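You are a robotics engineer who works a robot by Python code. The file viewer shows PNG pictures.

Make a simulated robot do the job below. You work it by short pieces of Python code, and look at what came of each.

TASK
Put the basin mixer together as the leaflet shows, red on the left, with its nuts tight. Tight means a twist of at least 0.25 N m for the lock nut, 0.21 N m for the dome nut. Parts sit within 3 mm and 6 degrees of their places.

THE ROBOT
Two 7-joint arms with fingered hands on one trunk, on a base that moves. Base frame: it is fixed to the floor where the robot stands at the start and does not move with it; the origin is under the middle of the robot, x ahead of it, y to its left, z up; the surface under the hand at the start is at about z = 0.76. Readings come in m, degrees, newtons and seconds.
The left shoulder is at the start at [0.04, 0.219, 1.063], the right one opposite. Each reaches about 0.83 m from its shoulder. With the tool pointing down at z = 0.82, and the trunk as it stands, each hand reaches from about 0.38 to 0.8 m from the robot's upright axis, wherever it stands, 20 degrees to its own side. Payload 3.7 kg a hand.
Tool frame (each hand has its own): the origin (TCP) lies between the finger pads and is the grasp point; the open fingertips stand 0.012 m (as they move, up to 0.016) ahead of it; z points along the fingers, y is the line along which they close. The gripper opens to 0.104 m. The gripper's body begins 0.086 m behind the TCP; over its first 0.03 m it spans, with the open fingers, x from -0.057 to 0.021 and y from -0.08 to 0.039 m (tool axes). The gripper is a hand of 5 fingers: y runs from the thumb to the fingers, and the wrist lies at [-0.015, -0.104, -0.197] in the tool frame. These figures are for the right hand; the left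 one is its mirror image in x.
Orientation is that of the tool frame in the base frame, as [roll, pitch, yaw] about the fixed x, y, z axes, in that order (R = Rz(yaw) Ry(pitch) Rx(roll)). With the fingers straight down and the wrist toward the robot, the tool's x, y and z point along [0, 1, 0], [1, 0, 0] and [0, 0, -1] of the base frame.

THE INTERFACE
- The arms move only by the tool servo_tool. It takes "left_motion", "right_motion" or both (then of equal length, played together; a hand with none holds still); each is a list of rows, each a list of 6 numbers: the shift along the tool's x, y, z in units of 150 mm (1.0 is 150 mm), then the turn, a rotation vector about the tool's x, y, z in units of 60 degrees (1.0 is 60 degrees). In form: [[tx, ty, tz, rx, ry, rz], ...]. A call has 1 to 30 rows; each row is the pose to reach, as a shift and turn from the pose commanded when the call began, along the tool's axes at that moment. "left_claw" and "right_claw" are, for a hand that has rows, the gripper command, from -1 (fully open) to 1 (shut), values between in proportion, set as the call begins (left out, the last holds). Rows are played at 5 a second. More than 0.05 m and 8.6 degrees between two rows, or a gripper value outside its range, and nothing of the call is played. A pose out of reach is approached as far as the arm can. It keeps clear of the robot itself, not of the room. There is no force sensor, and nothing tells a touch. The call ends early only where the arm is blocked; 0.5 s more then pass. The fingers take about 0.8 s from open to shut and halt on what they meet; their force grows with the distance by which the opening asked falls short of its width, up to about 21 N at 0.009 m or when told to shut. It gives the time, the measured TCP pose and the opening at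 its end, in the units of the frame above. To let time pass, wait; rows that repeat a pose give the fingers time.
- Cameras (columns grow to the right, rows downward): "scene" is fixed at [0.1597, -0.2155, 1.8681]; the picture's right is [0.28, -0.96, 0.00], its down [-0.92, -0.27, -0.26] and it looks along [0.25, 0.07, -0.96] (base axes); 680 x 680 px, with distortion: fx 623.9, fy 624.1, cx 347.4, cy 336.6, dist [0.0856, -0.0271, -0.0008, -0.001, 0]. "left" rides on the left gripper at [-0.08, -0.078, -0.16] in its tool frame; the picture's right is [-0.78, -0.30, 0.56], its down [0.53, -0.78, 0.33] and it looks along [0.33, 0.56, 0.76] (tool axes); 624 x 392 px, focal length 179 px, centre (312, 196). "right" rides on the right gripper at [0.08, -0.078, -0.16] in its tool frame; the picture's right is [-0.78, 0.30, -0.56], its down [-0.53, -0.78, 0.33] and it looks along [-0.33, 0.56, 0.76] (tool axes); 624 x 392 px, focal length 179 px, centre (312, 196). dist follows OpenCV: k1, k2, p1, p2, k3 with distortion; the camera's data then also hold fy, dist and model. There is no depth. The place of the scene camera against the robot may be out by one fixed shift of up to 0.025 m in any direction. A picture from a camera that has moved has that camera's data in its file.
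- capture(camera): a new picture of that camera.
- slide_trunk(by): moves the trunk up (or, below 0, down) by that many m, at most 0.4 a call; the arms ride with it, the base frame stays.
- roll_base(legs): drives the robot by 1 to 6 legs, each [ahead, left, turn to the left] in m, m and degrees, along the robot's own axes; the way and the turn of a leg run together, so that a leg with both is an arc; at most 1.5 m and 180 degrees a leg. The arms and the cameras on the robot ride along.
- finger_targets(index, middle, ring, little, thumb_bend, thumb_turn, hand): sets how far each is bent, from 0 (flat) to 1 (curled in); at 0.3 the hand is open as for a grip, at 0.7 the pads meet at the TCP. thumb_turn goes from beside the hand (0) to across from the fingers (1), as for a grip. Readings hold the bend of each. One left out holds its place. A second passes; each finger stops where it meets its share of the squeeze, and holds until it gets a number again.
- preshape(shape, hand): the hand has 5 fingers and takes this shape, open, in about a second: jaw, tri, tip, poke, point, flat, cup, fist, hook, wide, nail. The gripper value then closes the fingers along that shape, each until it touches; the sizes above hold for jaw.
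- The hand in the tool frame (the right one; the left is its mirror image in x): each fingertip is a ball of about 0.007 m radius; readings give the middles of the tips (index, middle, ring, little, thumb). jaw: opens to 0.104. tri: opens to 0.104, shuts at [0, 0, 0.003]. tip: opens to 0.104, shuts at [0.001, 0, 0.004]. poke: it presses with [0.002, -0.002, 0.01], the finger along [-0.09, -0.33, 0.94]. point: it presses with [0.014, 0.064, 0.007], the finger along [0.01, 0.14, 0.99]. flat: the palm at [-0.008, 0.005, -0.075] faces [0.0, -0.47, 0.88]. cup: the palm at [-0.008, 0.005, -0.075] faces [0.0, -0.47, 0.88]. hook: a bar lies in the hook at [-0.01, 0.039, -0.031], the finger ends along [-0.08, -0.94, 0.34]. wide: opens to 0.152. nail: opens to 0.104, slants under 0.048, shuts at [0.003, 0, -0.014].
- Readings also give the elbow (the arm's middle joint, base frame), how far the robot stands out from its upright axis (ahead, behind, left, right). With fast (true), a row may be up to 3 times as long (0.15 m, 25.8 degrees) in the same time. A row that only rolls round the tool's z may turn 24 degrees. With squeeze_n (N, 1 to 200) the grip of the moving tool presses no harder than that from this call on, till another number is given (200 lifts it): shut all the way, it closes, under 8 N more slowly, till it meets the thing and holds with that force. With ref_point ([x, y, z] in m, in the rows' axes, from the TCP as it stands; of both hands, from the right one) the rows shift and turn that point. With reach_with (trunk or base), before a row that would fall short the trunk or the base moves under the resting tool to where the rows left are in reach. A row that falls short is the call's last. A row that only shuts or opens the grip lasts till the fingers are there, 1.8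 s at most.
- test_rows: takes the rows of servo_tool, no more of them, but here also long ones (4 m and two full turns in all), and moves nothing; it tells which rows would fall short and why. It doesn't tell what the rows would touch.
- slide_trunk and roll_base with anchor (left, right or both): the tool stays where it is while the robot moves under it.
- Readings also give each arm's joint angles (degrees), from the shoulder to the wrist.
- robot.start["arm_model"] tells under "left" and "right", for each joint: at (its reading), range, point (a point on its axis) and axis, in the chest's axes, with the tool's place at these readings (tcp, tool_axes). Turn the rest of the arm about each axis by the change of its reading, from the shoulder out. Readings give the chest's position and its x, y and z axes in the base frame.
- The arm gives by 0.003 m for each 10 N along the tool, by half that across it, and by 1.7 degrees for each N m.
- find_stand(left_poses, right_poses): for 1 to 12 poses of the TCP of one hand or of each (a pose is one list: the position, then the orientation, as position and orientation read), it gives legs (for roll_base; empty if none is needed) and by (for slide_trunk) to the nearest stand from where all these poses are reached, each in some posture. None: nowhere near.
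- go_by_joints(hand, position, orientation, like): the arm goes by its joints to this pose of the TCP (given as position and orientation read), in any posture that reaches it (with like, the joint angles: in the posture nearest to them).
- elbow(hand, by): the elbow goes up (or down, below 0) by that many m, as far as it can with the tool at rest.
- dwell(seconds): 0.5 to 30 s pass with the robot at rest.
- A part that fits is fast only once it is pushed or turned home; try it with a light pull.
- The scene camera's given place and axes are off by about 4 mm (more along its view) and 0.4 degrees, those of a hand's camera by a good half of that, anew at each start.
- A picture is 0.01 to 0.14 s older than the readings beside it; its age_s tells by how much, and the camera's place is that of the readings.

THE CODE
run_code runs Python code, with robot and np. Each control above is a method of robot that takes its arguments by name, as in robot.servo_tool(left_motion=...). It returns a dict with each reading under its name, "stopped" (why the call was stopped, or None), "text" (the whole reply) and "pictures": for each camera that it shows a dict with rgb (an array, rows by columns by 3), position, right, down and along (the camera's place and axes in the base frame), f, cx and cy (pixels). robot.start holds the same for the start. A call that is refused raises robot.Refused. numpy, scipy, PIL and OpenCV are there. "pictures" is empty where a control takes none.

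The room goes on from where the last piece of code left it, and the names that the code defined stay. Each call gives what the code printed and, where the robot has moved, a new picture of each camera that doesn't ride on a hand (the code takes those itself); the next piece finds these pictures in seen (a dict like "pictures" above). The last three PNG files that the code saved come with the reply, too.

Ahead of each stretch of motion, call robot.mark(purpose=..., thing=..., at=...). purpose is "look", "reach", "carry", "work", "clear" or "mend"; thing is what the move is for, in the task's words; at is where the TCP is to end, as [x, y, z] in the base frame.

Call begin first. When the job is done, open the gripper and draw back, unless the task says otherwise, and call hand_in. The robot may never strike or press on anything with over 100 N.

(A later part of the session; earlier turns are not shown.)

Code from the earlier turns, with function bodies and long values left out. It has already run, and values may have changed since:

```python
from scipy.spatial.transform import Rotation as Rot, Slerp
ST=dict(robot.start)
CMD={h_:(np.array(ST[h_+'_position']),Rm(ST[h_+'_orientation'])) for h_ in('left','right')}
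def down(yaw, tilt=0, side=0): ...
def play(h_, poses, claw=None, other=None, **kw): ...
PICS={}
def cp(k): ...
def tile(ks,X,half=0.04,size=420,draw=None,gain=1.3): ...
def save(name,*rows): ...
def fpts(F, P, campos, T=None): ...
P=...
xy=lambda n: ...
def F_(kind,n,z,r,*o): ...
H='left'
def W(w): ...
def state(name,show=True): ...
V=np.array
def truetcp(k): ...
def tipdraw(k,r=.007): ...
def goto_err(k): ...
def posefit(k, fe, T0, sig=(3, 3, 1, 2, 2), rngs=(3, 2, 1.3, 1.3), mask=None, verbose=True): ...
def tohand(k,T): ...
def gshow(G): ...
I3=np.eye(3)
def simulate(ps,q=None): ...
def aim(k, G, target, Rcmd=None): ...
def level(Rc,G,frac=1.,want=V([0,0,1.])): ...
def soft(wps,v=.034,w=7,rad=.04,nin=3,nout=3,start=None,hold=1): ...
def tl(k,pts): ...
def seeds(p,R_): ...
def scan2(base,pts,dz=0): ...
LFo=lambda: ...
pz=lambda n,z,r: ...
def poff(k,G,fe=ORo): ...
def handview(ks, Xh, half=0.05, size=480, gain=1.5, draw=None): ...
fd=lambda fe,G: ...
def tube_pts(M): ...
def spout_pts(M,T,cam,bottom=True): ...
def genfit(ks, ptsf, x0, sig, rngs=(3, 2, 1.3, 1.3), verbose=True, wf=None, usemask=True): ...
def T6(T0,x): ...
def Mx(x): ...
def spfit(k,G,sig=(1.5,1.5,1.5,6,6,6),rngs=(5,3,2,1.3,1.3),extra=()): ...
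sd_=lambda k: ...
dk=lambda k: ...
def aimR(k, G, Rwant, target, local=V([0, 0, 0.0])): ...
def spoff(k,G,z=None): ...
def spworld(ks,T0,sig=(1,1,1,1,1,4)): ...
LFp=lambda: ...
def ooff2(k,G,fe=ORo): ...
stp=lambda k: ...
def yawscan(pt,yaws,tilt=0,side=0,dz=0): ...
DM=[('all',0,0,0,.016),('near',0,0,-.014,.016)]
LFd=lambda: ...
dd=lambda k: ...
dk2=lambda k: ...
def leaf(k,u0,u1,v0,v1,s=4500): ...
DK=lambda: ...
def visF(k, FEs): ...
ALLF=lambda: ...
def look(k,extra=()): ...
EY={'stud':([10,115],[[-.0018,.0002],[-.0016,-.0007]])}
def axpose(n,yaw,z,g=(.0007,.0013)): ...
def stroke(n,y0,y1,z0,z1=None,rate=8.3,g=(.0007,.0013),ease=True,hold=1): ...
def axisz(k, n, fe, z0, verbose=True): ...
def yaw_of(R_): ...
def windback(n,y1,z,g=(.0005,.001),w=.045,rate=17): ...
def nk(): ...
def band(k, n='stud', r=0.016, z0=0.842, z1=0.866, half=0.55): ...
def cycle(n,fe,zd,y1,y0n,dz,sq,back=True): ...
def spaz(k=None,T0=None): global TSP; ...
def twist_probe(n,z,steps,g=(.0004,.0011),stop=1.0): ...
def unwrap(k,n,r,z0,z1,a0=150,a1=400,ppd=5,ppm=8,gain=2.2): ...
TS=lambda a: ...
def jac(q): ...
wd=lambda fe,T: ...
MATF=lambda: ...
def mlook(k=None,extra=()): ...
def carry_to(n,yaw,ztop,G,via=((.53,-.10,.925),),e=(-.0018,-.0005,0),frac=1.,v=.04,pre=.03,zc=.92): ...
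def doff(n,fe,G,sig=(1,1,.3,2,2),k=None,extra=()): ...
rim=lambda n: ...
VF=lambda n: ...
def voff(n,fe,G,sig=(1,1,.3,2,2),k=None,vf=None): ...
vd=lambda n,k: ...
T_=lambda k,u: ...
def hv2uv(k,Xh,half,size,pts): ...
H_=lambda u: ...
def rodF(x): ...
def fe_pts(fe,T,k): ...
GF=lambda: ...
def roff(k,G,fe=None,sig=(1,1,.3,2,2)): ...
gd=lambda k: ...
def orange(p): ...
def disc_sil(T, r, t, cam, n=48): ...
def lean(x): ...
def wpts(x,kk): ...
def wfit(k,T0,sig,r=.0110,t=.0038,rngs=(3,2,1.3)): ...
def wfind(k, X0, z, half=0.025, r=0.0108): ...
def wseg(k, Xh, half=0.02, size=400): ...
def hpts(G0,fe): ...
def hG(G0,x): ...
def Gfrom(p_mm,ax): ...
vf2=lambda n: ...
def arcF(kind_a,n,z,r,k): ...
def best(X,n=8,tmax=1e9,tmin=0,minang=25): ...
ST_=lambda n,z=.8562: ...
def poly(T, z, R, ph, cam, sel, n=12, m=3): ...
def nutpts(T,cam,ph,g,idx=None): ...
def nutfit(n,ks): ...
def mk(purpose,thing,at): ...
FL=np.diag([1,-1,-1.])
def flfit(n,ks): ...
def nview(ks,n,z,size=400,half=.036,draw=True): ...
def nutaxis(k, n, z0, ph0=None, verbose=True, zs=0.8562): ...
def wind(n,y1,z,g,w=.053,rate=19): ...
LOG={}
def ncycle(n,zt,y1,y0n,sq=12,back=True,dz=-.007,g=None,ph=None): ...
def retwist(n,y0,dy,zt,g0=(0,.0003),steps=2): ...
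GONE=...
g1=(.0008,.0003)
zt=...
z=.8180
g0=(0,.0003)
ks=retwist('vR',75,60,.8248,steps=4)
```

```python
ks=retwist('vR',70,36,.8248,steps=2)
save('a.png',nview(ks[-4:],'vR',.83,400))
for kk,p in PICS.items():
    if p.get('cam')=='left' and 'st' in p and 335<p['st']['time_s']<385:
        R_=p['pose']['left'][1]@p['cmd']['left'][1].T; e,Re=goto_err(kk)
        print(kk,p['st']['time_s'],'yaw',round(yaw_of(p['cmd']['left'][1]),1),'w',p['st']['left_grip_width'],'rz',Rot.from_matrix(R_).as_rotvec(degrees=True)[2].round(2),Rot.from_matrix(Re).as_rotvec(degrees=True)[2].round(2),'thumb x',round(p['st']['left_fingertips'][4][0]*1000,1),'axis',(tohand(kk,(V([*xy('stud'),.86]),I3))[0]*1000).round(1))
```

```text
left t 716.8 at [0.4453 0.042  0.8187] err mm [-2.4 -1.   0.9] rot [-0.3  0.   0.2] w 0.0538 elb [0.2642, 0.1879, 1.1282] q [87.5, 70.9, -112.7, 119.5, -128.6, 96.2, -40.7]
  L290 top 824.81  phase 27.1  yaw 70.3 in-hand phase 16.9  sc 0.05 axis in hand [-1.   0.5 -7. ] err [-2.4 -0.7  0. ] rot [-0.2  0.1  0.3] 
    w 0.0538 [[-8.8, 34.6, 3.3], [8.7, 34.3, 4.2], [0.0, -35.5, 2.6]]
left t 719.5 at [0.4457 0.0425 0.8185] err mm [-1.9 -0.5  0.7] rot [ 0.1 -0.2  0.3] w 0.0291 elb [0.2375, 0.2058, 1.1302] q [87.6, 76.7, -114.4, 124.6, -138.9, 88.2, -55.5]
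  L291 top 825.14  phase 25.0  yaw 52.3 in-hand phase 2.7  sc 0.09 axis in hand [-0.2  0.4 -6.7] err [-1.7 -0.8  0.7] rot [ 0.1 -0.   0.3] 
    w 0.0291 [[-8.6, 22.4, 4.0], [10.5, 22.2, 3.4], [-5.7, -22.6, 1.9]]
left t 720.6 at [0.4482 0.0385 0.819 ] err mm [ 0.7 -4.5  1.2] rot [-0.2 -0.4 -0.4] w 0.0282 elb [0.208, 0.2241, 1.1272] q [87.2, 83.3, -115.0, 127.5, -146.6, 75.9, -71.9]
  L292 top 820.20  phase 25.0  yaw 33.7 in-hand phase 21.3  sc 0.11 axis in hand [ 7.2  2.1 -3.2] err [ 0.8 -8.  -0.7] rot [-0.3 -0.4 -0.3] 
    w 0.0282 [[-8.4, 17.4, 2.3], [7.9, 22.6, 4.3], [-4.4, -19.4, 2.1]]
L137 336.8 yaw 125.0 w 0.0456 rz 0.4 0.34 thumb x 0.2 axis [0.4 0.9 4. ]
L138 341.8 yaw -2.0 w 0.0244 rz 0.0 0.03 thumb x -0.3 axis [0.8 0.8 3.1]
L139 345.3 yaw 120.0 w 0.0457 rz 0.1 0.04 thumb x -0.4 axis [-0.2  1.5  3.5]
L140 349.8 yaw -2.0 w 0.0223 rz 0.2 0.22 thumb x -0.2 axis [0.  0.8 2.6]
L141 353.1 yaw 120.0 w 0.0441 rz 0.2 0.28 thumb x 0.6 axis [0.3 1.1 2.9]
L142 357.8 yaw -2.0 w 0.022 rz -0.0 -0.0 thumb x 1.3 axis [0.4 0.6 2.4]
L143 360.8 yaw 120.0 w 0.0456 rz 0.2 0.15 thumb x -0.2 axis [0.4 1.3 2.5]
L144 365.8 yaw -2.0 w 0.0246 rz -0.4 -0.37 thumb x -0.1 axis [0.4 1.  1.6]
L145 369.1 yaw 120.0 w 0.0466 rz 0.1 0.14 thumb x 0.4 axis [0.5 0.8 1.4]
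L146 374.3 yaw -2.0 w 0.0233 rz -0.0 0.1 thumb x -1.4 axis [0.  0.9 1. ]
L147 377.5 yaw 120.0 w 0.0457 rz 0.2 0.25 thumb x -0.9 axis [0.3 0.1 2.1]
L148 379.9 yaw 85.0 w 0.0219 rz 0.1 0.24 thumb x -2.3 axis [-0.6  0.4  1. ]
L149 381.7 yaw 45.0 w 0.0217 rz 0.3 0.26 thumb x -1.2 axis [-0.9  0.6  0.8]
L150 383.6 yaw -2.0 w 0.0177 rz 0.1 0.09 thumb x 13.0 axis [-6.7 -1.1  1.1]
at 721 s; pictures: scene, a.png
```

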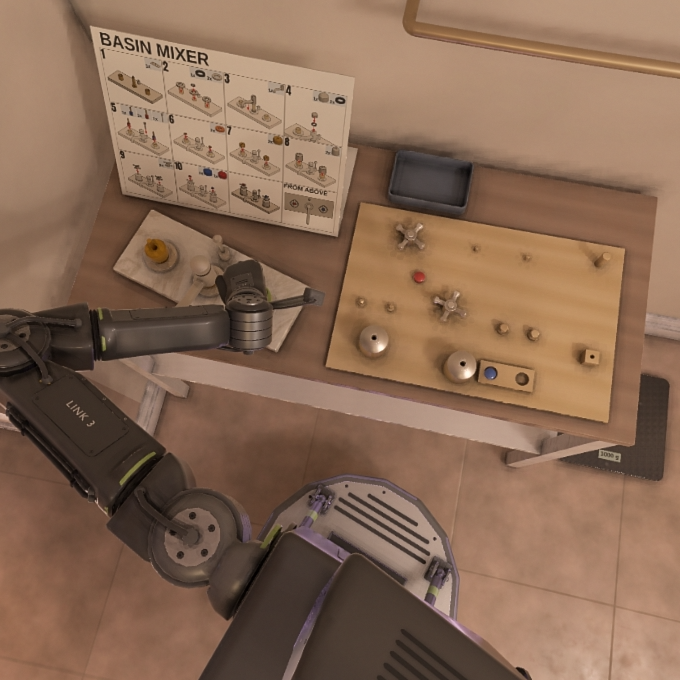

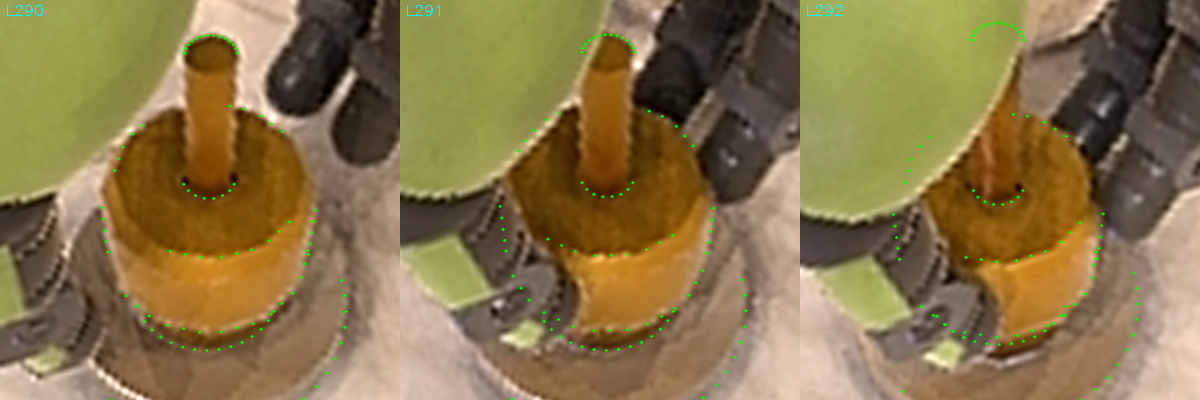

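```python
def rep(t0,t1,n):
  for kk,p in PICS.items():
    if p.get('cam')=='left' and 'st' in p and t0<p['st']['time_s']<t1:
        R_=p['pose']['left'][1]@p['cmd']['left'][1].T; e,Re=goto_err(kk); f=(np.array(p['st']['left_fingertips'])*1000).round(1)
        print(kk,p['st']['time_s'],'yaw',round(yaw_of(p['cmd']['left'][1]),1),'w',p['st']['left_grip_width'],'rz',Rot.from_matrix(R_).as_rotvec(degrees=True)[2].round(2),Rot.from_matrix(Re).as_rotvec(degrees=True)[2].round(2),'err',((p['pose']['left'][0]-p['cmd']['left'][0])*1000).round(1),f[0],f[1],f[4],'axis',(tohand(kk,(V([*xy(n),.86]),I3))[0]*1000).round(1)[:2])
rep(376,400,'stud')
```

```text
L147 377.5 yaw 120.0 w 0.0457 rz 0.2 0.25 err [-3.1  1.2  0.2] [-9.3 29.7  4.7] [ 9.2 29.6  4.8] [ -0.9 -31.    2.6] axis [0.3 0.1]
L148 379.9 yaw 85.0 w 0.0219 rz 0.1 0.24 err [-3.3  1.7 -0.4] [-10.   17.9   3.2] [ 8.4 17.9  4. ] [ -2.3 -19.4   3.8] axis [-0.6  0.4]
L149 381.7 yaw 45.0 w 0.0217 rz 0.3 0.26 err [-1.8  2.  -0.2] [-10.   17.9   3.2] [ 9.7 18.   3.7] [ -1.2 -18.9   1.9] axis [-0.9  0.6]
L150 383.6 yaw -2.0 w 0.0177 rz 0.1 0.09 err [ 0.2  7.6 -1.7] [-10.   17.9   3.2] [ 9.4 13.3  3.2] [ 13. -11.  -1.] axis [-6.7 -1.1]
L151 386.1 yaw 50.0 w 0.0479 rz 0.0 0.07 err [-2.7  1.5  0.1] [-8.8 31.9  4. ] [ 9.  31.2  3.9] [  0.9 -31.8   2.7] axis [-0.7  1.1]
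L152 387.8 yaw 50.0 w 0.0207 rz -0.1 -0.06 err [-2.9  1.7 -0.3] [-9.  18.   4.9] [10.4 17.5  2.5] [ -1.1 -19.4   3.1] axis [-1.3  1.1]
L153 388.5 yaw 44.0 w 0.0208 rz 0.1 0.18 err [-4.   3.   0.1] [-8.7 17.   4.3] [ 9.3 17.9  3.6] [ -1.5 -18.7   2.7] axis [-1.7  0.7]
L154 389.3 yaw 38.0 w 0.0204 rz 0.6 0.46 err [-3.5  2.8  0.3] [-8.7 17.   4.3] [ 9.3 17.9  3.6] [ -3.  -18.6   3.8] axis [-1.1  0.7]
L155 390.0 yaw 32.0 w 0.0207 rz 0.3 0.21 err [-1.4  0.2 -0.3] [-9.8 17.6  4.5] [ 8.8 19.7  3.9] [ -3.  -18.6   3.8] axis [0.6 0.7]
L156 390.6 yaw 25.0 w 0.0204 rz 0.2 0.13 err [-1.6 -0.8  1.1] [-9.1 16.5  4. ] [10.3 17.9  3.8] [ -2.6 -18.4   3.5] axis [1.9 1.1]
L157 391.3 yaw 18.0 w 0.0209 rz 0.3 0.33 err [-1.8 -1.1  1.2] [-9.1 16.5  4. ] [10.3 17.9  3.8] [ -3.9 -17.4   3.3] axis [2.3 1.1]
L158 392.2 yaw 11.0 w 0.0208 rz -0.2 -0.03 err [-2.4 -6.5  1.2] [-8.2 11.3  2.8] [ 8.9 20.4  4.2] [  0.9 -16.6   2. ] axis [7.6 1.2]
L159 396.7 yaw 77.0 w 0.0413 rz 0.1 0.12 err [-2.5 -0.4 -0.4] [-9.3 28.5  4. ] [ 9.  28.1  3.9] [  0.4 -29.2   2.5] axis [-97.8   4.1]
L160 398.4 yaw 77.0 w 0.0429 rz -0.0 -0.09 err [-2.2  0.1  1.2] [-8.8 28.3  3.7] [ 9.5 29.7  4.1] [  0.4 -29.2   2.5] axis [-97.3  15.7]
L161 399.2 yaw 77.0 w 0.0424 rz 0.1 0.04 err [-3.7  3.1  0.7] [-8.8 28.3  3.7] [ 8.9 28.4  4. ] [  0.4 -29.2   2.5] axis [-97.4  18.4]
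at 721 s; pictures: none, as the robot has not moved
```

```python
print(DM)
bb=best([*xy('stud'),.86],12,tmin=400,minang=50); print(bb)
ks=['L209','L216',bb[0][1],bb[3][1]]
dr=[(pz('stud',z_,.016)[::1],c_) for z_,c_ in ((.850,(255,0,0)),(.855,(0,255,0)),(.860,(0,0,255)),(.865,(255,255,0)))]
save('a.png',tile(ks,V([*xy('stud'),.858]),.03,400,gain=1.4),tile(ks,V([*xy('stud'),.858]),.03,400,gain=1.4,draw=dr),handview(['L151','L152','L154','L157'],[0,0,.0],.04,400))
for kk in ['L152','L154']: print(truetcp(kk)[0],PICS[kk]['cmd'][H][0])
```

```text
[('all', 0, 0, 0, 0.016), ('near', 0, 0, -0.014, 0.016)]
[(np.float64(0.67), 'L251', 52, 614.3), (np.float64(0.72), 'L256', 54, 620.5), (np.float64(0.74), 'L250', 54, 613.4), (np.float64(0.78), 'L232', 54, 540.6), (np.float64(0.78), 'L233', 54, 541.2), (np.float64(0.8), 'L231', 53, 539.9), (np.float64(0.82), 'L230', 53, 539.0), (np.float64(0.91), 'L275', 50, 681.7), (np.float64(1.05), 'L213', 53, 504.2), (np.float64(1.06), 'L214', 52, 505.9), (np.float64(1.17), 'L280', 59, 702.0), (np.float64(1.19), 'L285', 59, 708.6)]
[0.4641 0.1426 0.8613] [0.467  0.1423 0.862 ]
[0.4646 0.143  0.8619] [0.4666 0.1423 0.862 ]
at 721 s; pictures: a.png
```

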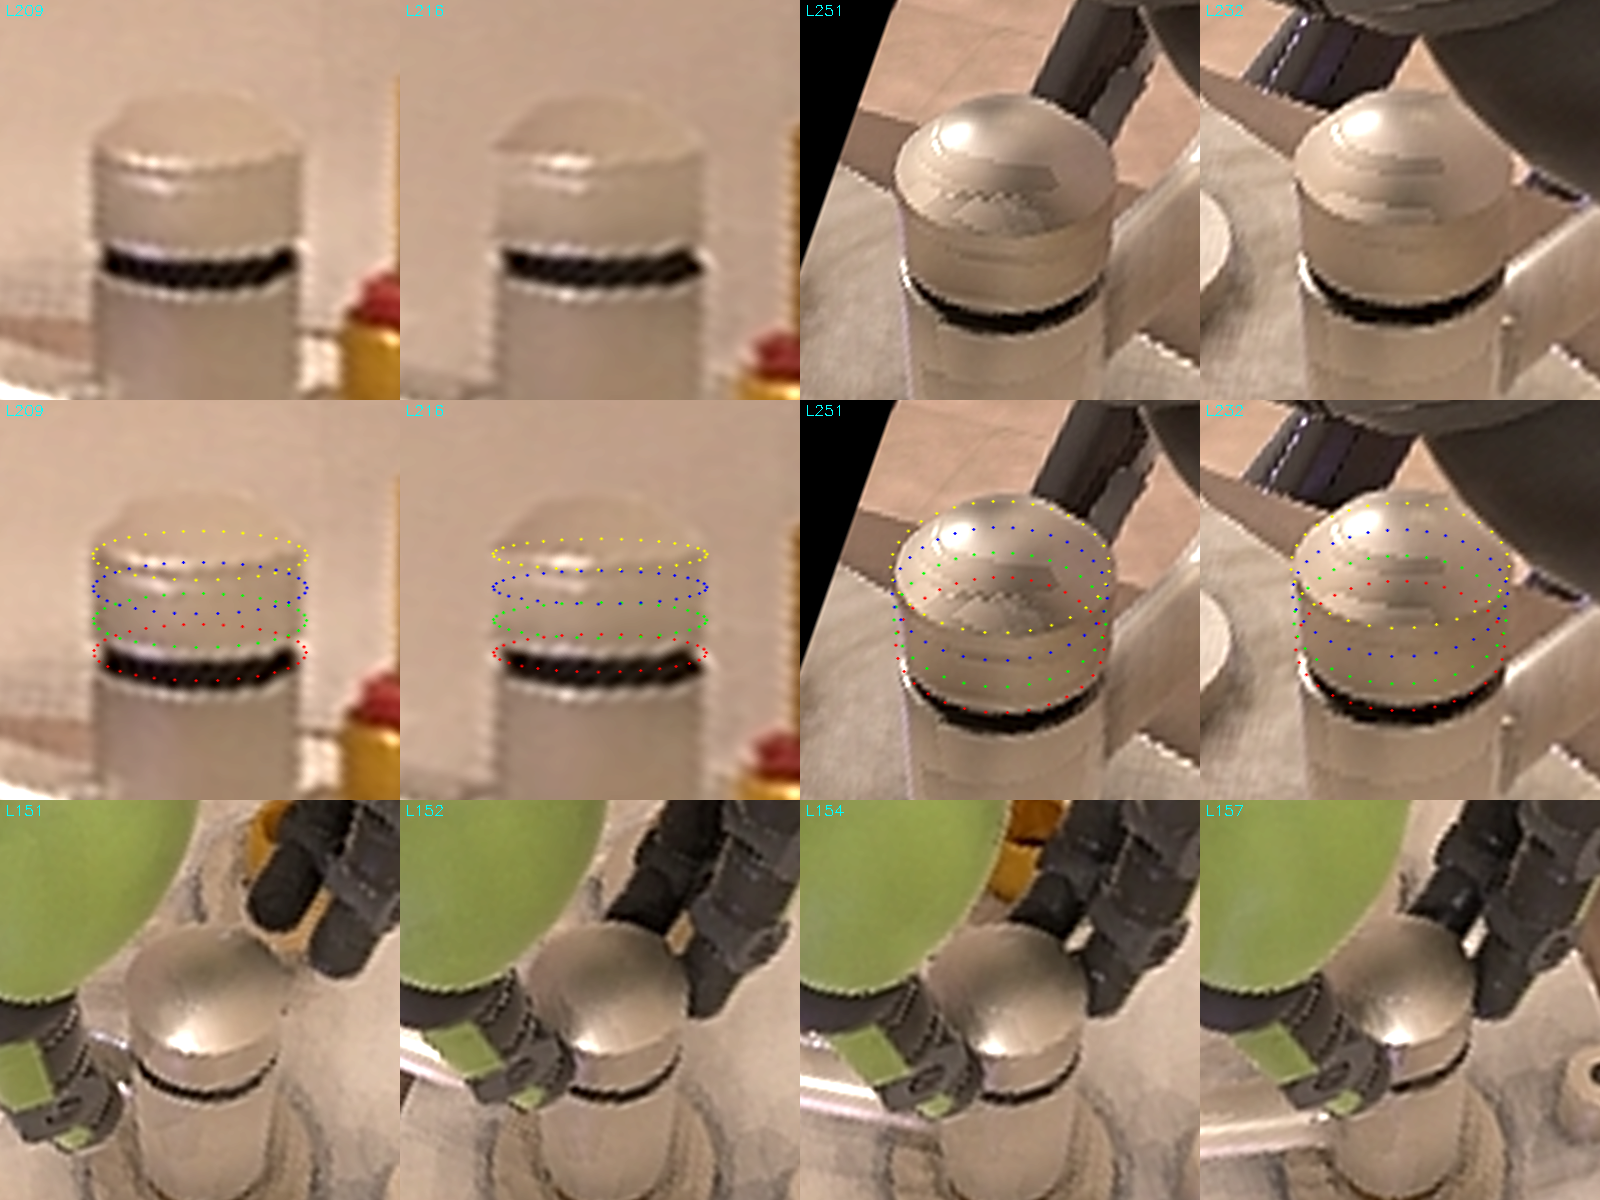

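```python
c=CMD[H]; EY['stud']=([5,125],[[-.0016,-.0004],[-.0018,-.0010]])
tg=axpose('stud',80,.8615,(-.0005,.0008))
ps=[c]+soft([(c[0]+[0,0,.078],down(48)),(tg[0]+[0,0,.038],down(76)),tg],v=.04,w=8,rad=.022,nin=1,nout=2,hold=0)
simulate(ps); print(np.array([[*p,yaw_of(R_)] for p,R_ in ps]).round(3))
mk('clear','lock nut',c[0]+[0,0,.07]); play(H,ps[:3],claw=W(.052),squeeze_n=200)
mk('reach','dome nut',tg[0]); play(H,ps[3:])
def dlook():
    k=nk(); state(k,False); T=posefit(k,DM,(V([*xy('stud'),.865]),I3),sig=(2,2,.2,.1,.1),verbose=False); gh=tohand(k,T)[0]*1000
    rz=Rot.from_matrix(goto_err(k)[1]).as_rotvec(degrees=True)[2]; print('  ',k,'dome in hand',gh.round(1),'rz',rz.round(2),(np.array(ST['left_fingertips'])[[0,1,4]]*1000).round(1).tolist()); return k,T,gh
k,T,gh=dlook()
save('a.png',handview([k],[0,0,0],.05,600,draw=lambda kk: wd(DM,T)(kk)+tipdraw(kk)))
```

```text
sim: rows 9 margin 14.6 elbow ymax 0.227 end q [  93.   82. -109.  110. -126.   96.  -54.] [0.2148 0.2212 1.1373]
[[ 0.448  0.043  0.818 34.   ]
 [ 0.448  0.043  0.838 37.565]
 [ 0.448  0.043  0.877 44.722]
 [ 0.45   0.057  0.896 51.869]
 [ 0.456  0.085  0.897 59.814]
 [ 0.461  0.113  0.898 67.759]
 [ 0.466  0.136  0.896 74.909]
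 [ 0.467  0.143  0.873 78.746]
 [ 0.467  0.143  0.862 80.   ]]
left t 722.6 at [0.443  0.0418 0.8776] err mm [-4.5 -1.4  0.2] rot [-0.1 -0.1  0.1] w 0.0523 elb [0.2077, 0.2243, 1.1385] q [92.8, 83.2, -107.6, 130.5, -134.6, 90.8, -69.6]
left t 724.2 at [0.4633 0.1418 0.8624] err mm [-3.6 -0.8  0.9] rot [-0.1  0.2 -0.1] w 0.0523 elb [0.2099, 0.2213, 1.1379] q [89.3, 82.6, -104.7, 111.2, -126.0, 97.1, -54.7]
   L293 dome in hand [-0.8  3.  -2.9] rz -0.01 [[-8.8, 33.3, 2.6], [8.5, 33.9, 4.5], [0.5, -34.0, 3.3]]
at 724 s; pictures: scene, a.png
```

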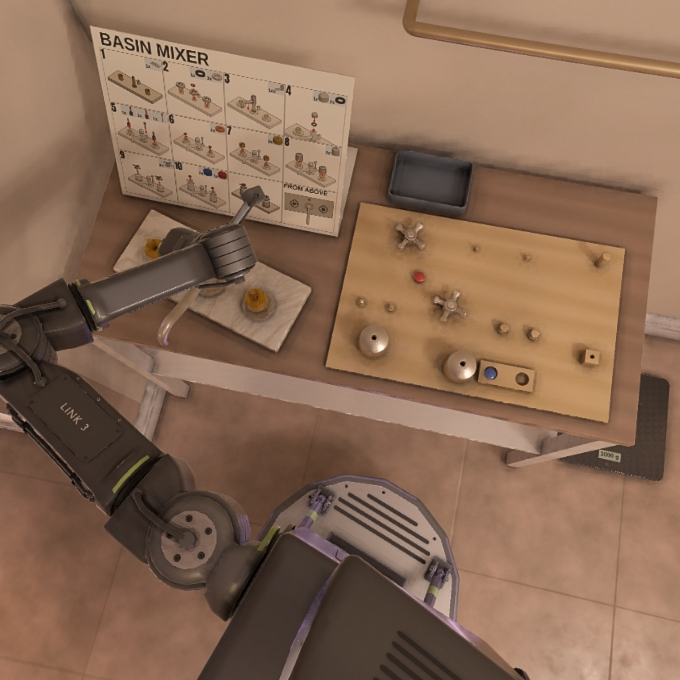

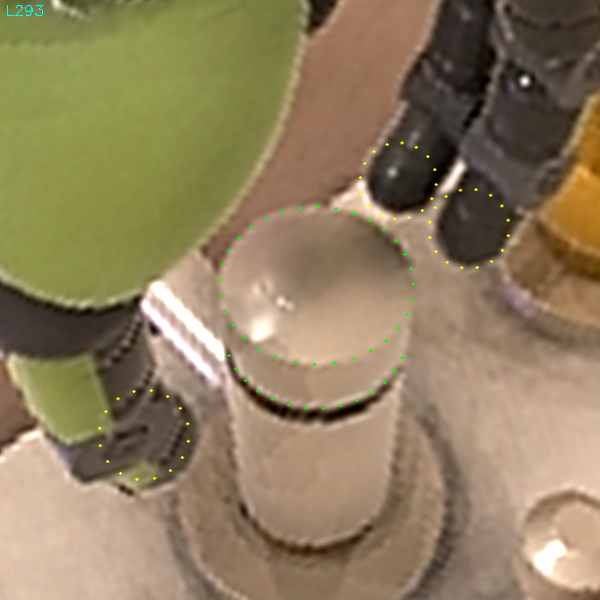

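```python
gD=(-.0005,-.0004); z=.8615
mk('work','dome nut',axpose('stud',55,z,gD)[0])
play(H,[axpose('stud',80,z,gD)],claw=1,squeeze_n=200)
play(H,[CMD[H]]); k0,T,gh=dlook()
play(H,stroke('stud',80,55,z,z,g=gD,ease=False,hold=0,rate=8.5)); k1,T,gh=dlook()
save('a.png',handview([k0,k1],[0,0,0],.06,600))
```

```text
left t 724.9 at [0.4635 0.1433 0.8622] err mm [-3.6 -0.5  0.7] rot [-0.1  0.1 -0.1] w 0.0388 elb [0.2099, 0.2213, 1.1379] q [89.3, 82.6, -104.7, 110.9, -126.0, 96.9, -55.0]
left t 725.7 at [0.4641 0.1436 0.8624] err mm [-3.  -0.2  0.9] rot [ 0.   0.1 -0.1] w 0.0236 elb [0.2099, 0.2213, 1.1379] q [89.3, 82.6, -104.7, 110.8, -126.1, 96.9, -55.0]
   L294 dome in hand [-0.5  0.8 -4. ] rz -0.1 [[-8.5, 17.6, 3.1], [8.8, 18.3, 3.8], [-0.2, -20.8, 3.3]]
left t 726.8 at [0.4641 0.1441 0.8623] err mm [-3.2  0.3  0.8] rot [0.3 0.1 0.4] w 0.0211 elb [0.1711, 0.24, 1.1375] q [87.9, 90.9, -104.1, 117.4, -134.7, 82.9, -75.8]
   L295 dome in hand [-0.4  0.7 -3.1] rz 0.35 [[-8.5, 17.6, 3.1], [10.3, 16.8, 4.0], [-5.3, -20.3, 3.2]]
at 727 s; pictures: scene, a.png
```

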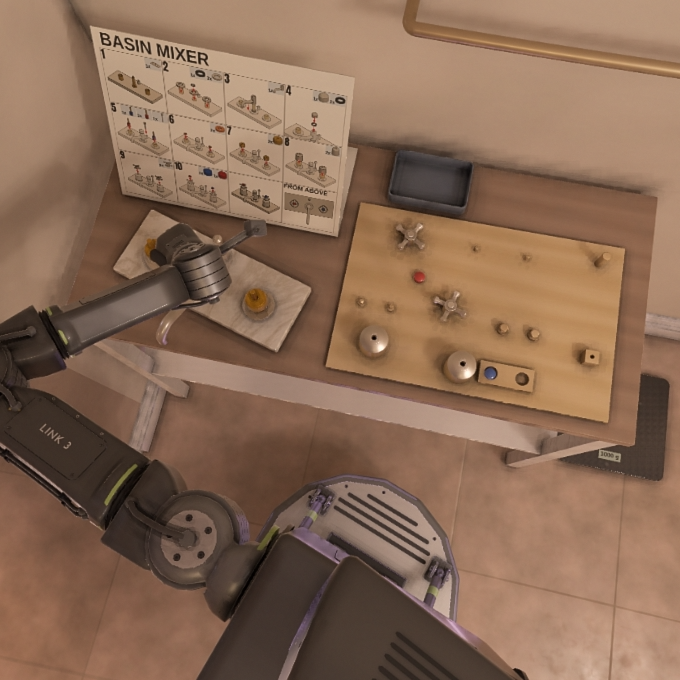

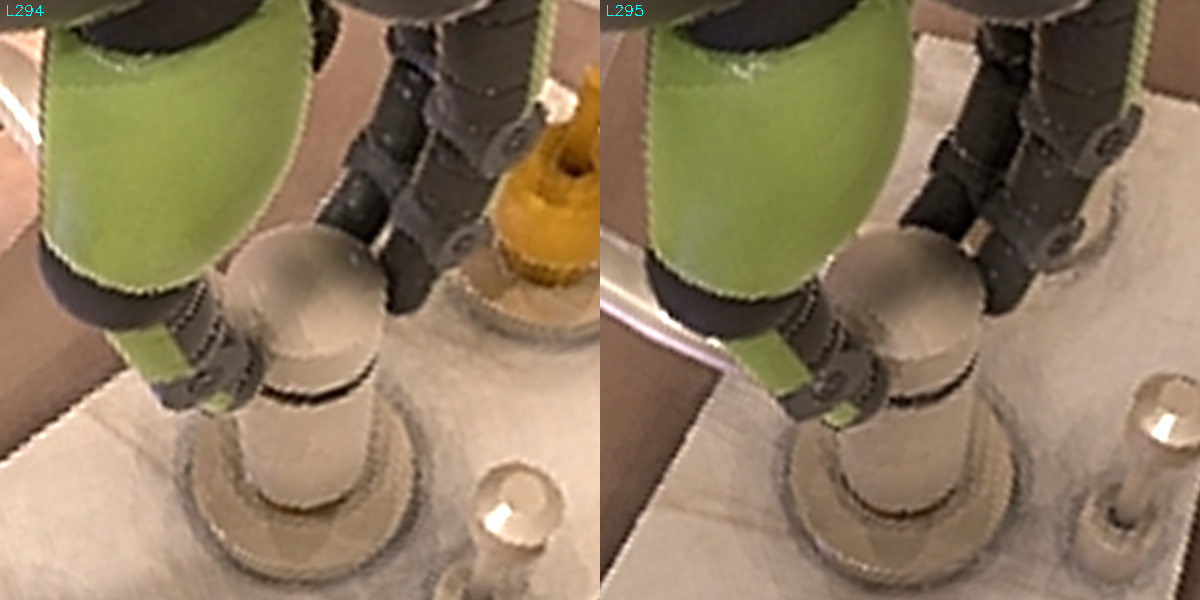

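```python
play(H,stroke('stud',55,38,z,z,g=gD,ease=False,hold=0,rate=8.5)); k2,T,gh=dlook()
save('a.png',handview([k1,k2],[0,0,0],.06,600))
```

```text
left t 727.7 at [0.4664 0.1429 0.8625] err mm [-1.  -0.8  1. ] rot [ 0.1 -0.   0.1] w 0.0203 elb [0.1387, 0.247, 1.1369] q [86.5, 96.4, -103.1, 119.1, -136.5, 70.0, -92.1]
   L296 dome in hand [ 2.7  0.9 -2.9] rz 0.13 [[-8.8, 14.9, 4.3], [8.9, 17.8, 3.6], [-3.9, -19.2, 2.7]]
at 728 s; pictures: scene, a.png
```

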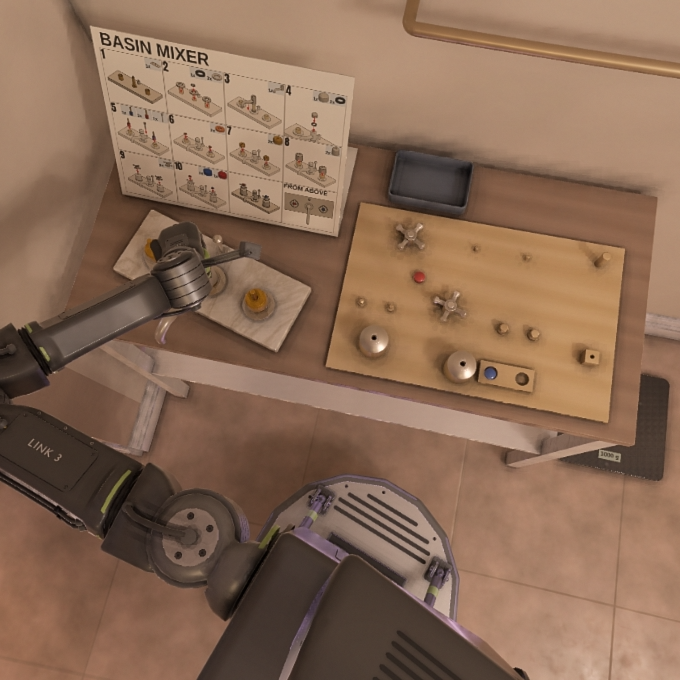

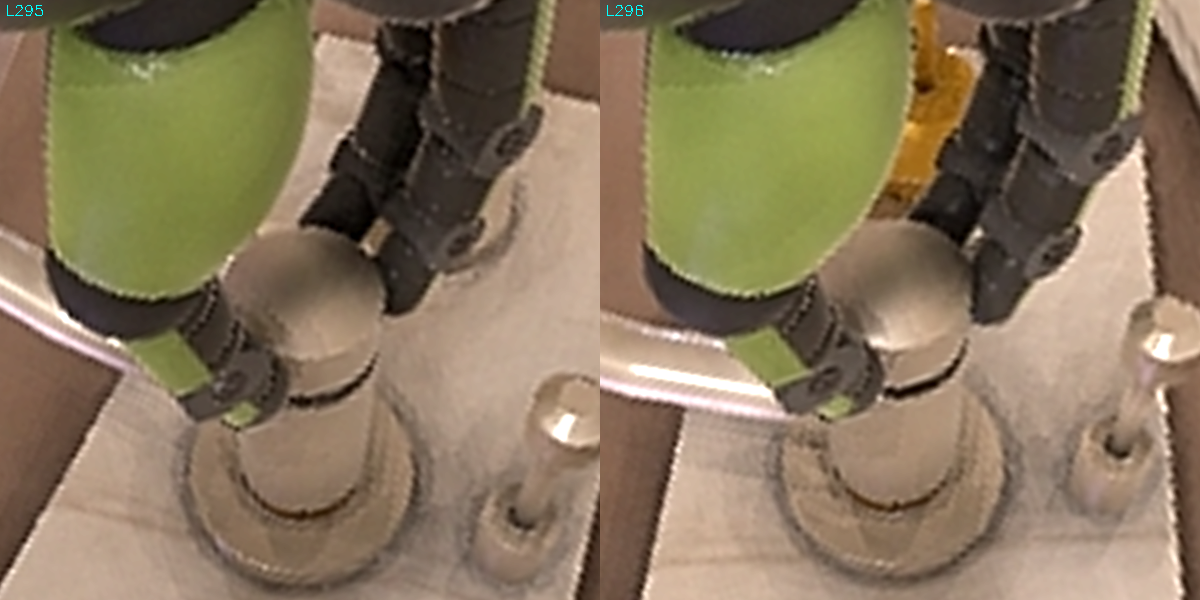

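```python
c=CMD[H]; Rb=down(62); e=V([-.0025,0,0])
tg=(V([*xy('shA'),.843])-e-Rb@V([.0005,.0005,0]),Rb)
ps=[c]+soft([(c[0]+[0,0,.04],down(42)),(V([.455,-.02,.895]),down(54)),(tg[0]+[0,.01,.02],Rb),tg],v=.045,w=8,rad=.02,nin=1,nout=2,hold=0)
simulate(ps); print(np.array([[*p,yaw_of(R_)] for p,R_ in ps]).round(3))
mk('clear','dome nut',c[0]+[0,0,.04]); play(H,[c]+ps[:2],claw=W(.068),squeeze_n=200)
mk('reach','shroud',[*xy('shA'),.803]); play(H,ps[2:])
k=mlook(); spaz()
b1=best([*xy('shA'),.80],6,minang=35); print(b1)
save('a.png',np.hstack([handview([k],[0,0,.03],.06,500),tile([b[1] for b in b1[:2]],V([*xy('shA'),.797]),.045,500)]))
```

```text
sim: rows 11 margin 1.0 elbow ymax 0.248 end q [  82.   34. -100.  112. -117.  113.  -25.] [0.3786 0.0251 1.0989]
[[ 0.467  0.144  0.862 38.   ]
 [ 0.467  0.144  0.884 40.257]
 [ 0.465  0.113  0.9   44.253]
 [ 0.462  0.068  0.899 47.537]
 [ 0.458  0.023  0.897 50.822]
 [ 0.455 -0.017  0.894 53.781]
 [ 0.451 -0.061  0.886 56.219]
 [ 0.446 -0.105  0.877 58.593]
 [ 0.441 -0.144  0.868 60.729]
 [ 0.439 -0.171  0.855 62.   ]
 [ 0.439 -0.177  0.843 62.   ]]
left t 730.6 at [0.4652 0.1427 0.8839] err mm [-2.2 -1.  -0.1] rot [ 0.  -0.   0.1] w 0.0658 elb [0.1369, 0.2442, 1.1394] q [87.8, 96.7, -99.9, 119.8, -133.5, 74.4, -93.1]
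left t 733.6 at [ 0.4359 -0.1756  0.8452] err mm [-3.   1.7  2.2] rot [0.1 0.2 0.2] w 0.0658 elb [0.3855, 0.0064, 1.1655] q [96.1, 30.5, -117.1, 113.4, -107.4, 100.8, -19.4]
L297 pose corr [ 0.04 -0.17 -1.64 -0.02  0.   -0.  ] rms 1.28
  tcp [ 0.4368 -0.1767  0.8429] err [-2.1  0.6 -0.1] n 1 w 0.0658 tips [[-8.8, 41.6, 3.6], [9.0, 40.5, 4.3], [0.5, -41.7, 3.0]]
  spout az S298 167.04
[(np.float64(0.52), 'L181', 41, 439.9), (np.float64(0.56), 'L180', 40, 437.7), (np.float64(0.6), 'L179', 38, 436.6), (np.float64(0.61), 'L284', 44, 705.8), (np.float64(0.63), 'L178', 38, 435.7), (np.float64(0.71), 'L266', 46, 643.7)]
at 734 s; pictures: scene, a.png
```

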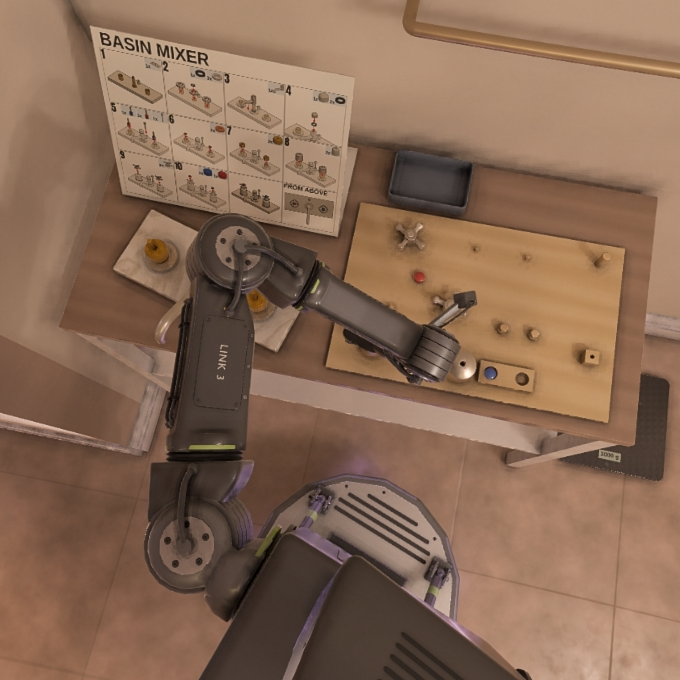

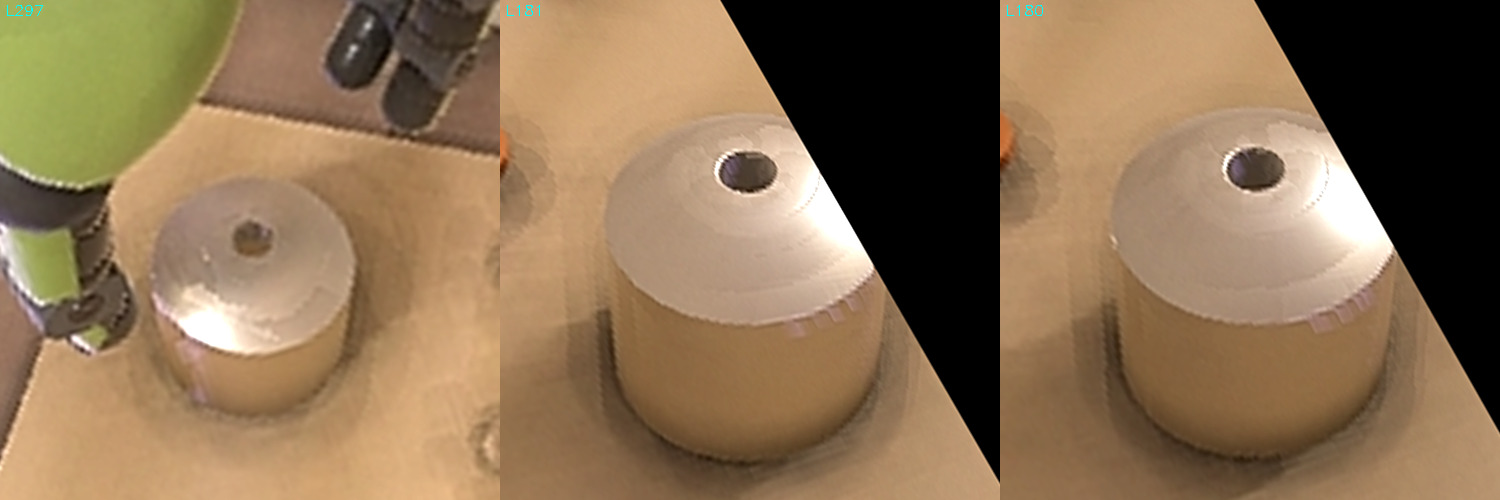

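```python
ks=[k,'L181','L179','L284','L216']
def pts(x,kk):
    fe=[('all',0,0,0,.025+x[3]/1000),('all',0,0,x[4]/1000,x[5]/1000),('near',0,0,-x[6]/1000,.025+x[3]/1000),('cyl',0,0,-.035,.025+x[3]/1000,-.004)]
    return fe_pts(fe,(V([P['shAx']+x[0]/1000,P['shAy']+x[1]/1000,.8091+x[2]/1000]),I3),kk)
x=genfit(ks,pts,V([0,0,0,0,11,4.7,40.5]),[1,1,1,1,3,1,1],(3,2,1.3,1.2))
save('a.png',np.hstack([tile([kk],V([*xy('shA'),.80]),.04,400,draw=[(pts(x,kk)[0],(0,255,0))]) for kk in ks[:4]]))
```

```text
x [ 0.23 -0.05 -0.76  0.07  9.91  4.85 41.83] 
 sd [0.05 0.07 0.11 0.04 0.11 0.04 0.25] med 0.42 n 344
at 734 s; pictures: a.png
```

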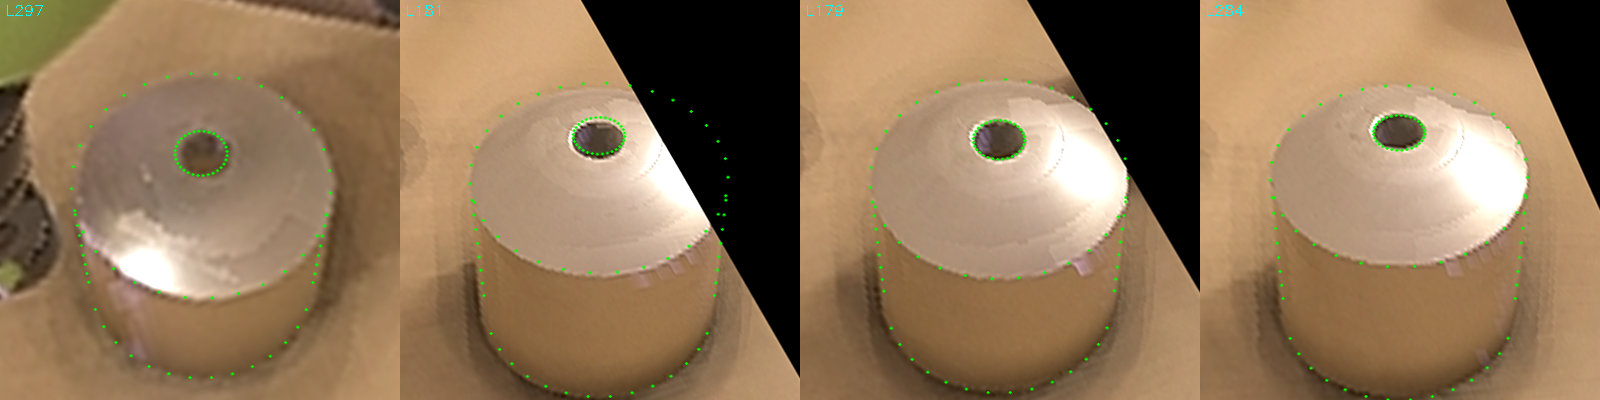

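```python
SH=[('all',0,0,0,.025),('all',0,0,.010,.00485),('near',0,0,-.040,.025),('cyl',0,0,-.035,.025,-.004)]
def pick(n,fe,z0,gt,sq,k,tol=(2.2,3,2.2),v=.012):
    T=posefit(k,fe,(V([*xy(n),z0]),I3),sig=(2,2,.1,.2,.2)); tg=aim(k,(V(gt)/1000,FL),T[0]); print(tg[0]-CMD[H][0])
    play(H,soft([tg],v=v,nin=1,nout=2,hold=0))
    k1=mlook(); T=posefit(k1,fe,(V([*xy(n),z0]),I3),sig=(2,2,.1,.2,.2),rngs=(4,3,2,1.3)); g=tohand(k1,T)[0]*1000; print(T[0],g)
    if np.all(np.abs(g-gt)<tol):
        play(H,[CMD[H]],claw=1,squeeze_n=sq); GONE.add(n)
    k2=mlook(); T=posefit(k2,fe,T,sig=(2,2,.1,.5,.5)); G=tohand(k2,T); gshow(G)
    save('a.png',handview([k1,k2],[0,0,.0],.06,600,draw=lambda kk: tipdraw(kk)+wd(fe,T)(kk))); return G,k2
GS,k=pick('shA',SH,.8086,[.3,.3,-7],10,k)
```

```text
fit L297 d [ 1.25 -0.34 -0.01 -0.14 -0.04] sd [0.1  0.13 0.1  0.19 0.18] med 0.21 n 94
[ 0.0008 -0.0006 -0.0413]
left t 735.1 at [ 0.4369 -0.1775  0.801 ] err mm [-2.8  0.4 -0.7] rot [0.2 0.1 0.2] w 0.0658 elb [0.3885, -0.0038, 1.1397] q [90.9, 28.5, -119.6, 109.6, -111.8, 97.6, -18.1]
L298 pose corr [ 0.2  -0.13 -0.53 -0.01 -0.   -0.01] rms 1.05
  tcp [ 0.4382 -0.1779  0.8   ] err [-1.5 -0.  -1.7] n 1 w 0.0658 tips [[-8.8, 41.6, 3.6], [9.0, 40.5, 4.3], [0.5, -41.7, 3.0]]
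 fit L298 d [ 1.85  0.19 -0.01 -0.13  0.01] sd [0.1  0.14 0.1  0.18 0.17] med 0.34 n 88
[ 0.438  -0.1764  0.8086] [ 0.8584  1.2743 -8.5666]
left t 736.8 at [ 0.4377 -0.1766  0.8029] err mm [-2.   1.3  1.2] rot [0.2 0.1 0.2] w 0.0423 elb [0.3909, -0.0031, 1.1394] q [91.0, 28.6, -119.6, 109.7, -111.9, 97.6, -18.2]
L299 pose corr [ 0.46 -0.17 -2.3  -0.02 -0.   -0.01] rms 1.63
  tcp [ 0.4373 -0.1773  0.8003] err [-2.4  0.6 -1.4] n 1 w 0.0423 tips [[-8.8, 27.9, 3.6], [8.2, 29.6, 4.0], [0.6, -29.9, 3.4]]
 fit L299 d [-1.56 -1.19 -0.01 -0.35 -0.37] sd [0.1  0.13 0.1  0.31 0.28] med 0.17 n 85
  in hand mm [ 0.59 -0.64 -8.31] axis [0.7  0.36]
at 737 s; pictures: scene, a.png
```

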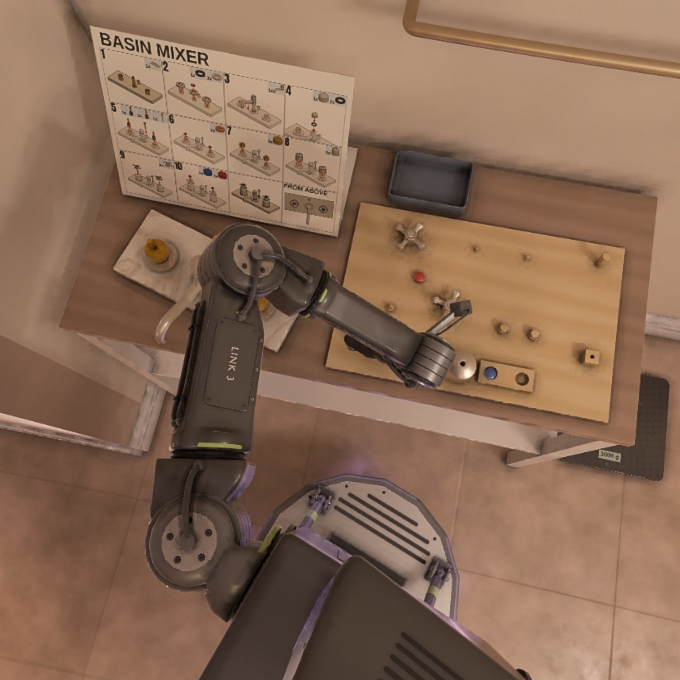

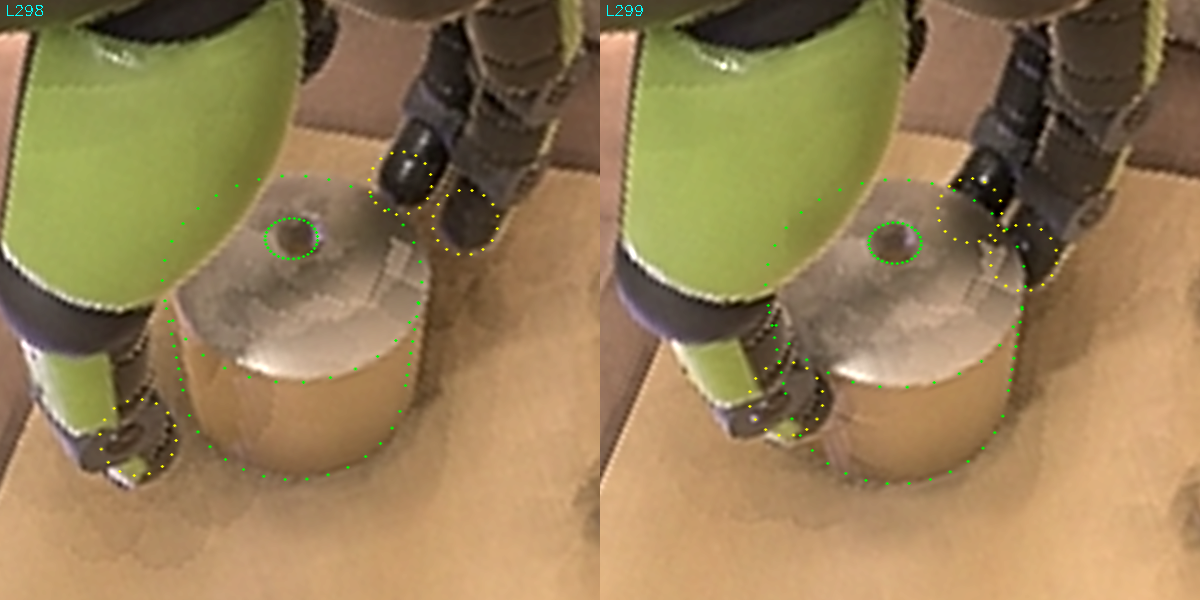

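```python
def carry(n,G,yw,zt,zc,ymid=None,e=(-.002,-.0005,0),v=.042,lift=.07,frac=1.,xm=None,dry=False):
    Rc=level(down(yw),G,frac); tg=(V([*xy(n),zt])-Rc@G[0]-V(e),Rc); c=CMD[H]; y0=yaw_of(c[1]); ymid=(y0+yw)/2 if ymid is None else ymid
    d=tg[0]-c[0]; d[2]=0; u=d/np.linalg.norm(d); p1=V([*(c[0]+u*.006)[:2],c[0][2]+lift]); p2=V([*(c[0]+d*.45)[:2],zc])
    if xm is not None: p2[0]=xm
    p3=V([*(tg[0]-u*.006)[:2],zc])
    ps=soft([(p1,down(y0+(ymid-y0)*.25)),(p2,down(ymid)),(p3,Rc),tg],v=v,w=8,rad=.025,nin=2,nout=3)
    simulate(ps); print(np.array([[*p,yaw_of(R_)] for p,R_ in ps]).round(3).tolist())
    return ps
ps=carry('vL',GS,55,.872,.92,ymid=48)
```

```text
sim: rows 17 margin 14.2 elbow ymax 0.246 end q [ 115.   96. -128.  101. -134.   72.  -95.] [0.1417 0.2454 1.1244]
[[0.44, -0.177, 0.814, 61.375], [0.44, -0.175, 0.839, 60.124], [0.442, -0.157, 0.875, 57.701], [0.446, -0.121, 0.885, 55.599], [0.451, -0.081, 0.896, 53.303], [0.455, -0.045, 0.905, 51.237], [0.459, -0.008, 0.915, 49.171], [0.464, 0.033, 0.92, 48.639], [0.468, 0.07, 0.92, 49.796], [0.472, 0.112, 0.92, 51.083], [0.477, 0.149, 0.92, 52.24], [0.481, 0.186, 0.92, 53.398], [0.486, 0.228, 0.917, 54.75], [0.487, 0.241, 0.893, 54.998], [0.487, 0.243, 0.872, 54.998], [0.488, 0.244, 0.864, 54.998], [0.488, 0.244, 0.864, 54.998]]
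at 737 s; pictures: none, as the robot has not moved
```

```python
mk('carry','shroud',ps[-1][0]); play(H,ps)
VN=lambda n:[F_('near',n,'v_zb','v_ro'),F_('near',n,.8029,.0192),F_('cyl',n,.8045,.0192,.812),F_('near',n,.7808,.029)]
k,T,Gn,o=voff('vL',SH,GS,sig=(1.,1.,.2,2,2),vf=VN('vL'))
vdn=lambda n,k:[(fpts(F,P,cp(k)['position'])[0],(0,0,255)) for F in VN(n)]
save('a.png',handview([k],[0,0,.03],.065,800,draw=lambda kk: fd(SH,Gn)(kk)+vdn('vL',kk)+ST_('vL')))
```

```text
left t 741.0 at [0.4854 0.2448 0.8644] err mm [-2.1  0.6  0.7] rot [-0.3 -0.2  0.1] w 0.0405 elb [0.1412, 0.2467, 1.1222] q [111.3, 97.0, -123.0, 102.0, -133.0, 72.7, -95.1]
L300 pose corr [-0.19 -0.55  0.25 -0.    0.    0.  ] rms 0.72
 fit L300 d [-0.1   0.   -0.07 -1.3  -0.95] sd [0.13 0.16 0.19 0.33 0.47] med 0.27 n 85
  in hand mm [ 0.67 -0.7  -8.24] axis [2.23 0.87]
  L300 off [  1.    0.1 871.7] tilt [-1.   1.6] err [-0.9 -0.4 -0.2] 0.0405
at 741 s; pictures: scene, a.png
```

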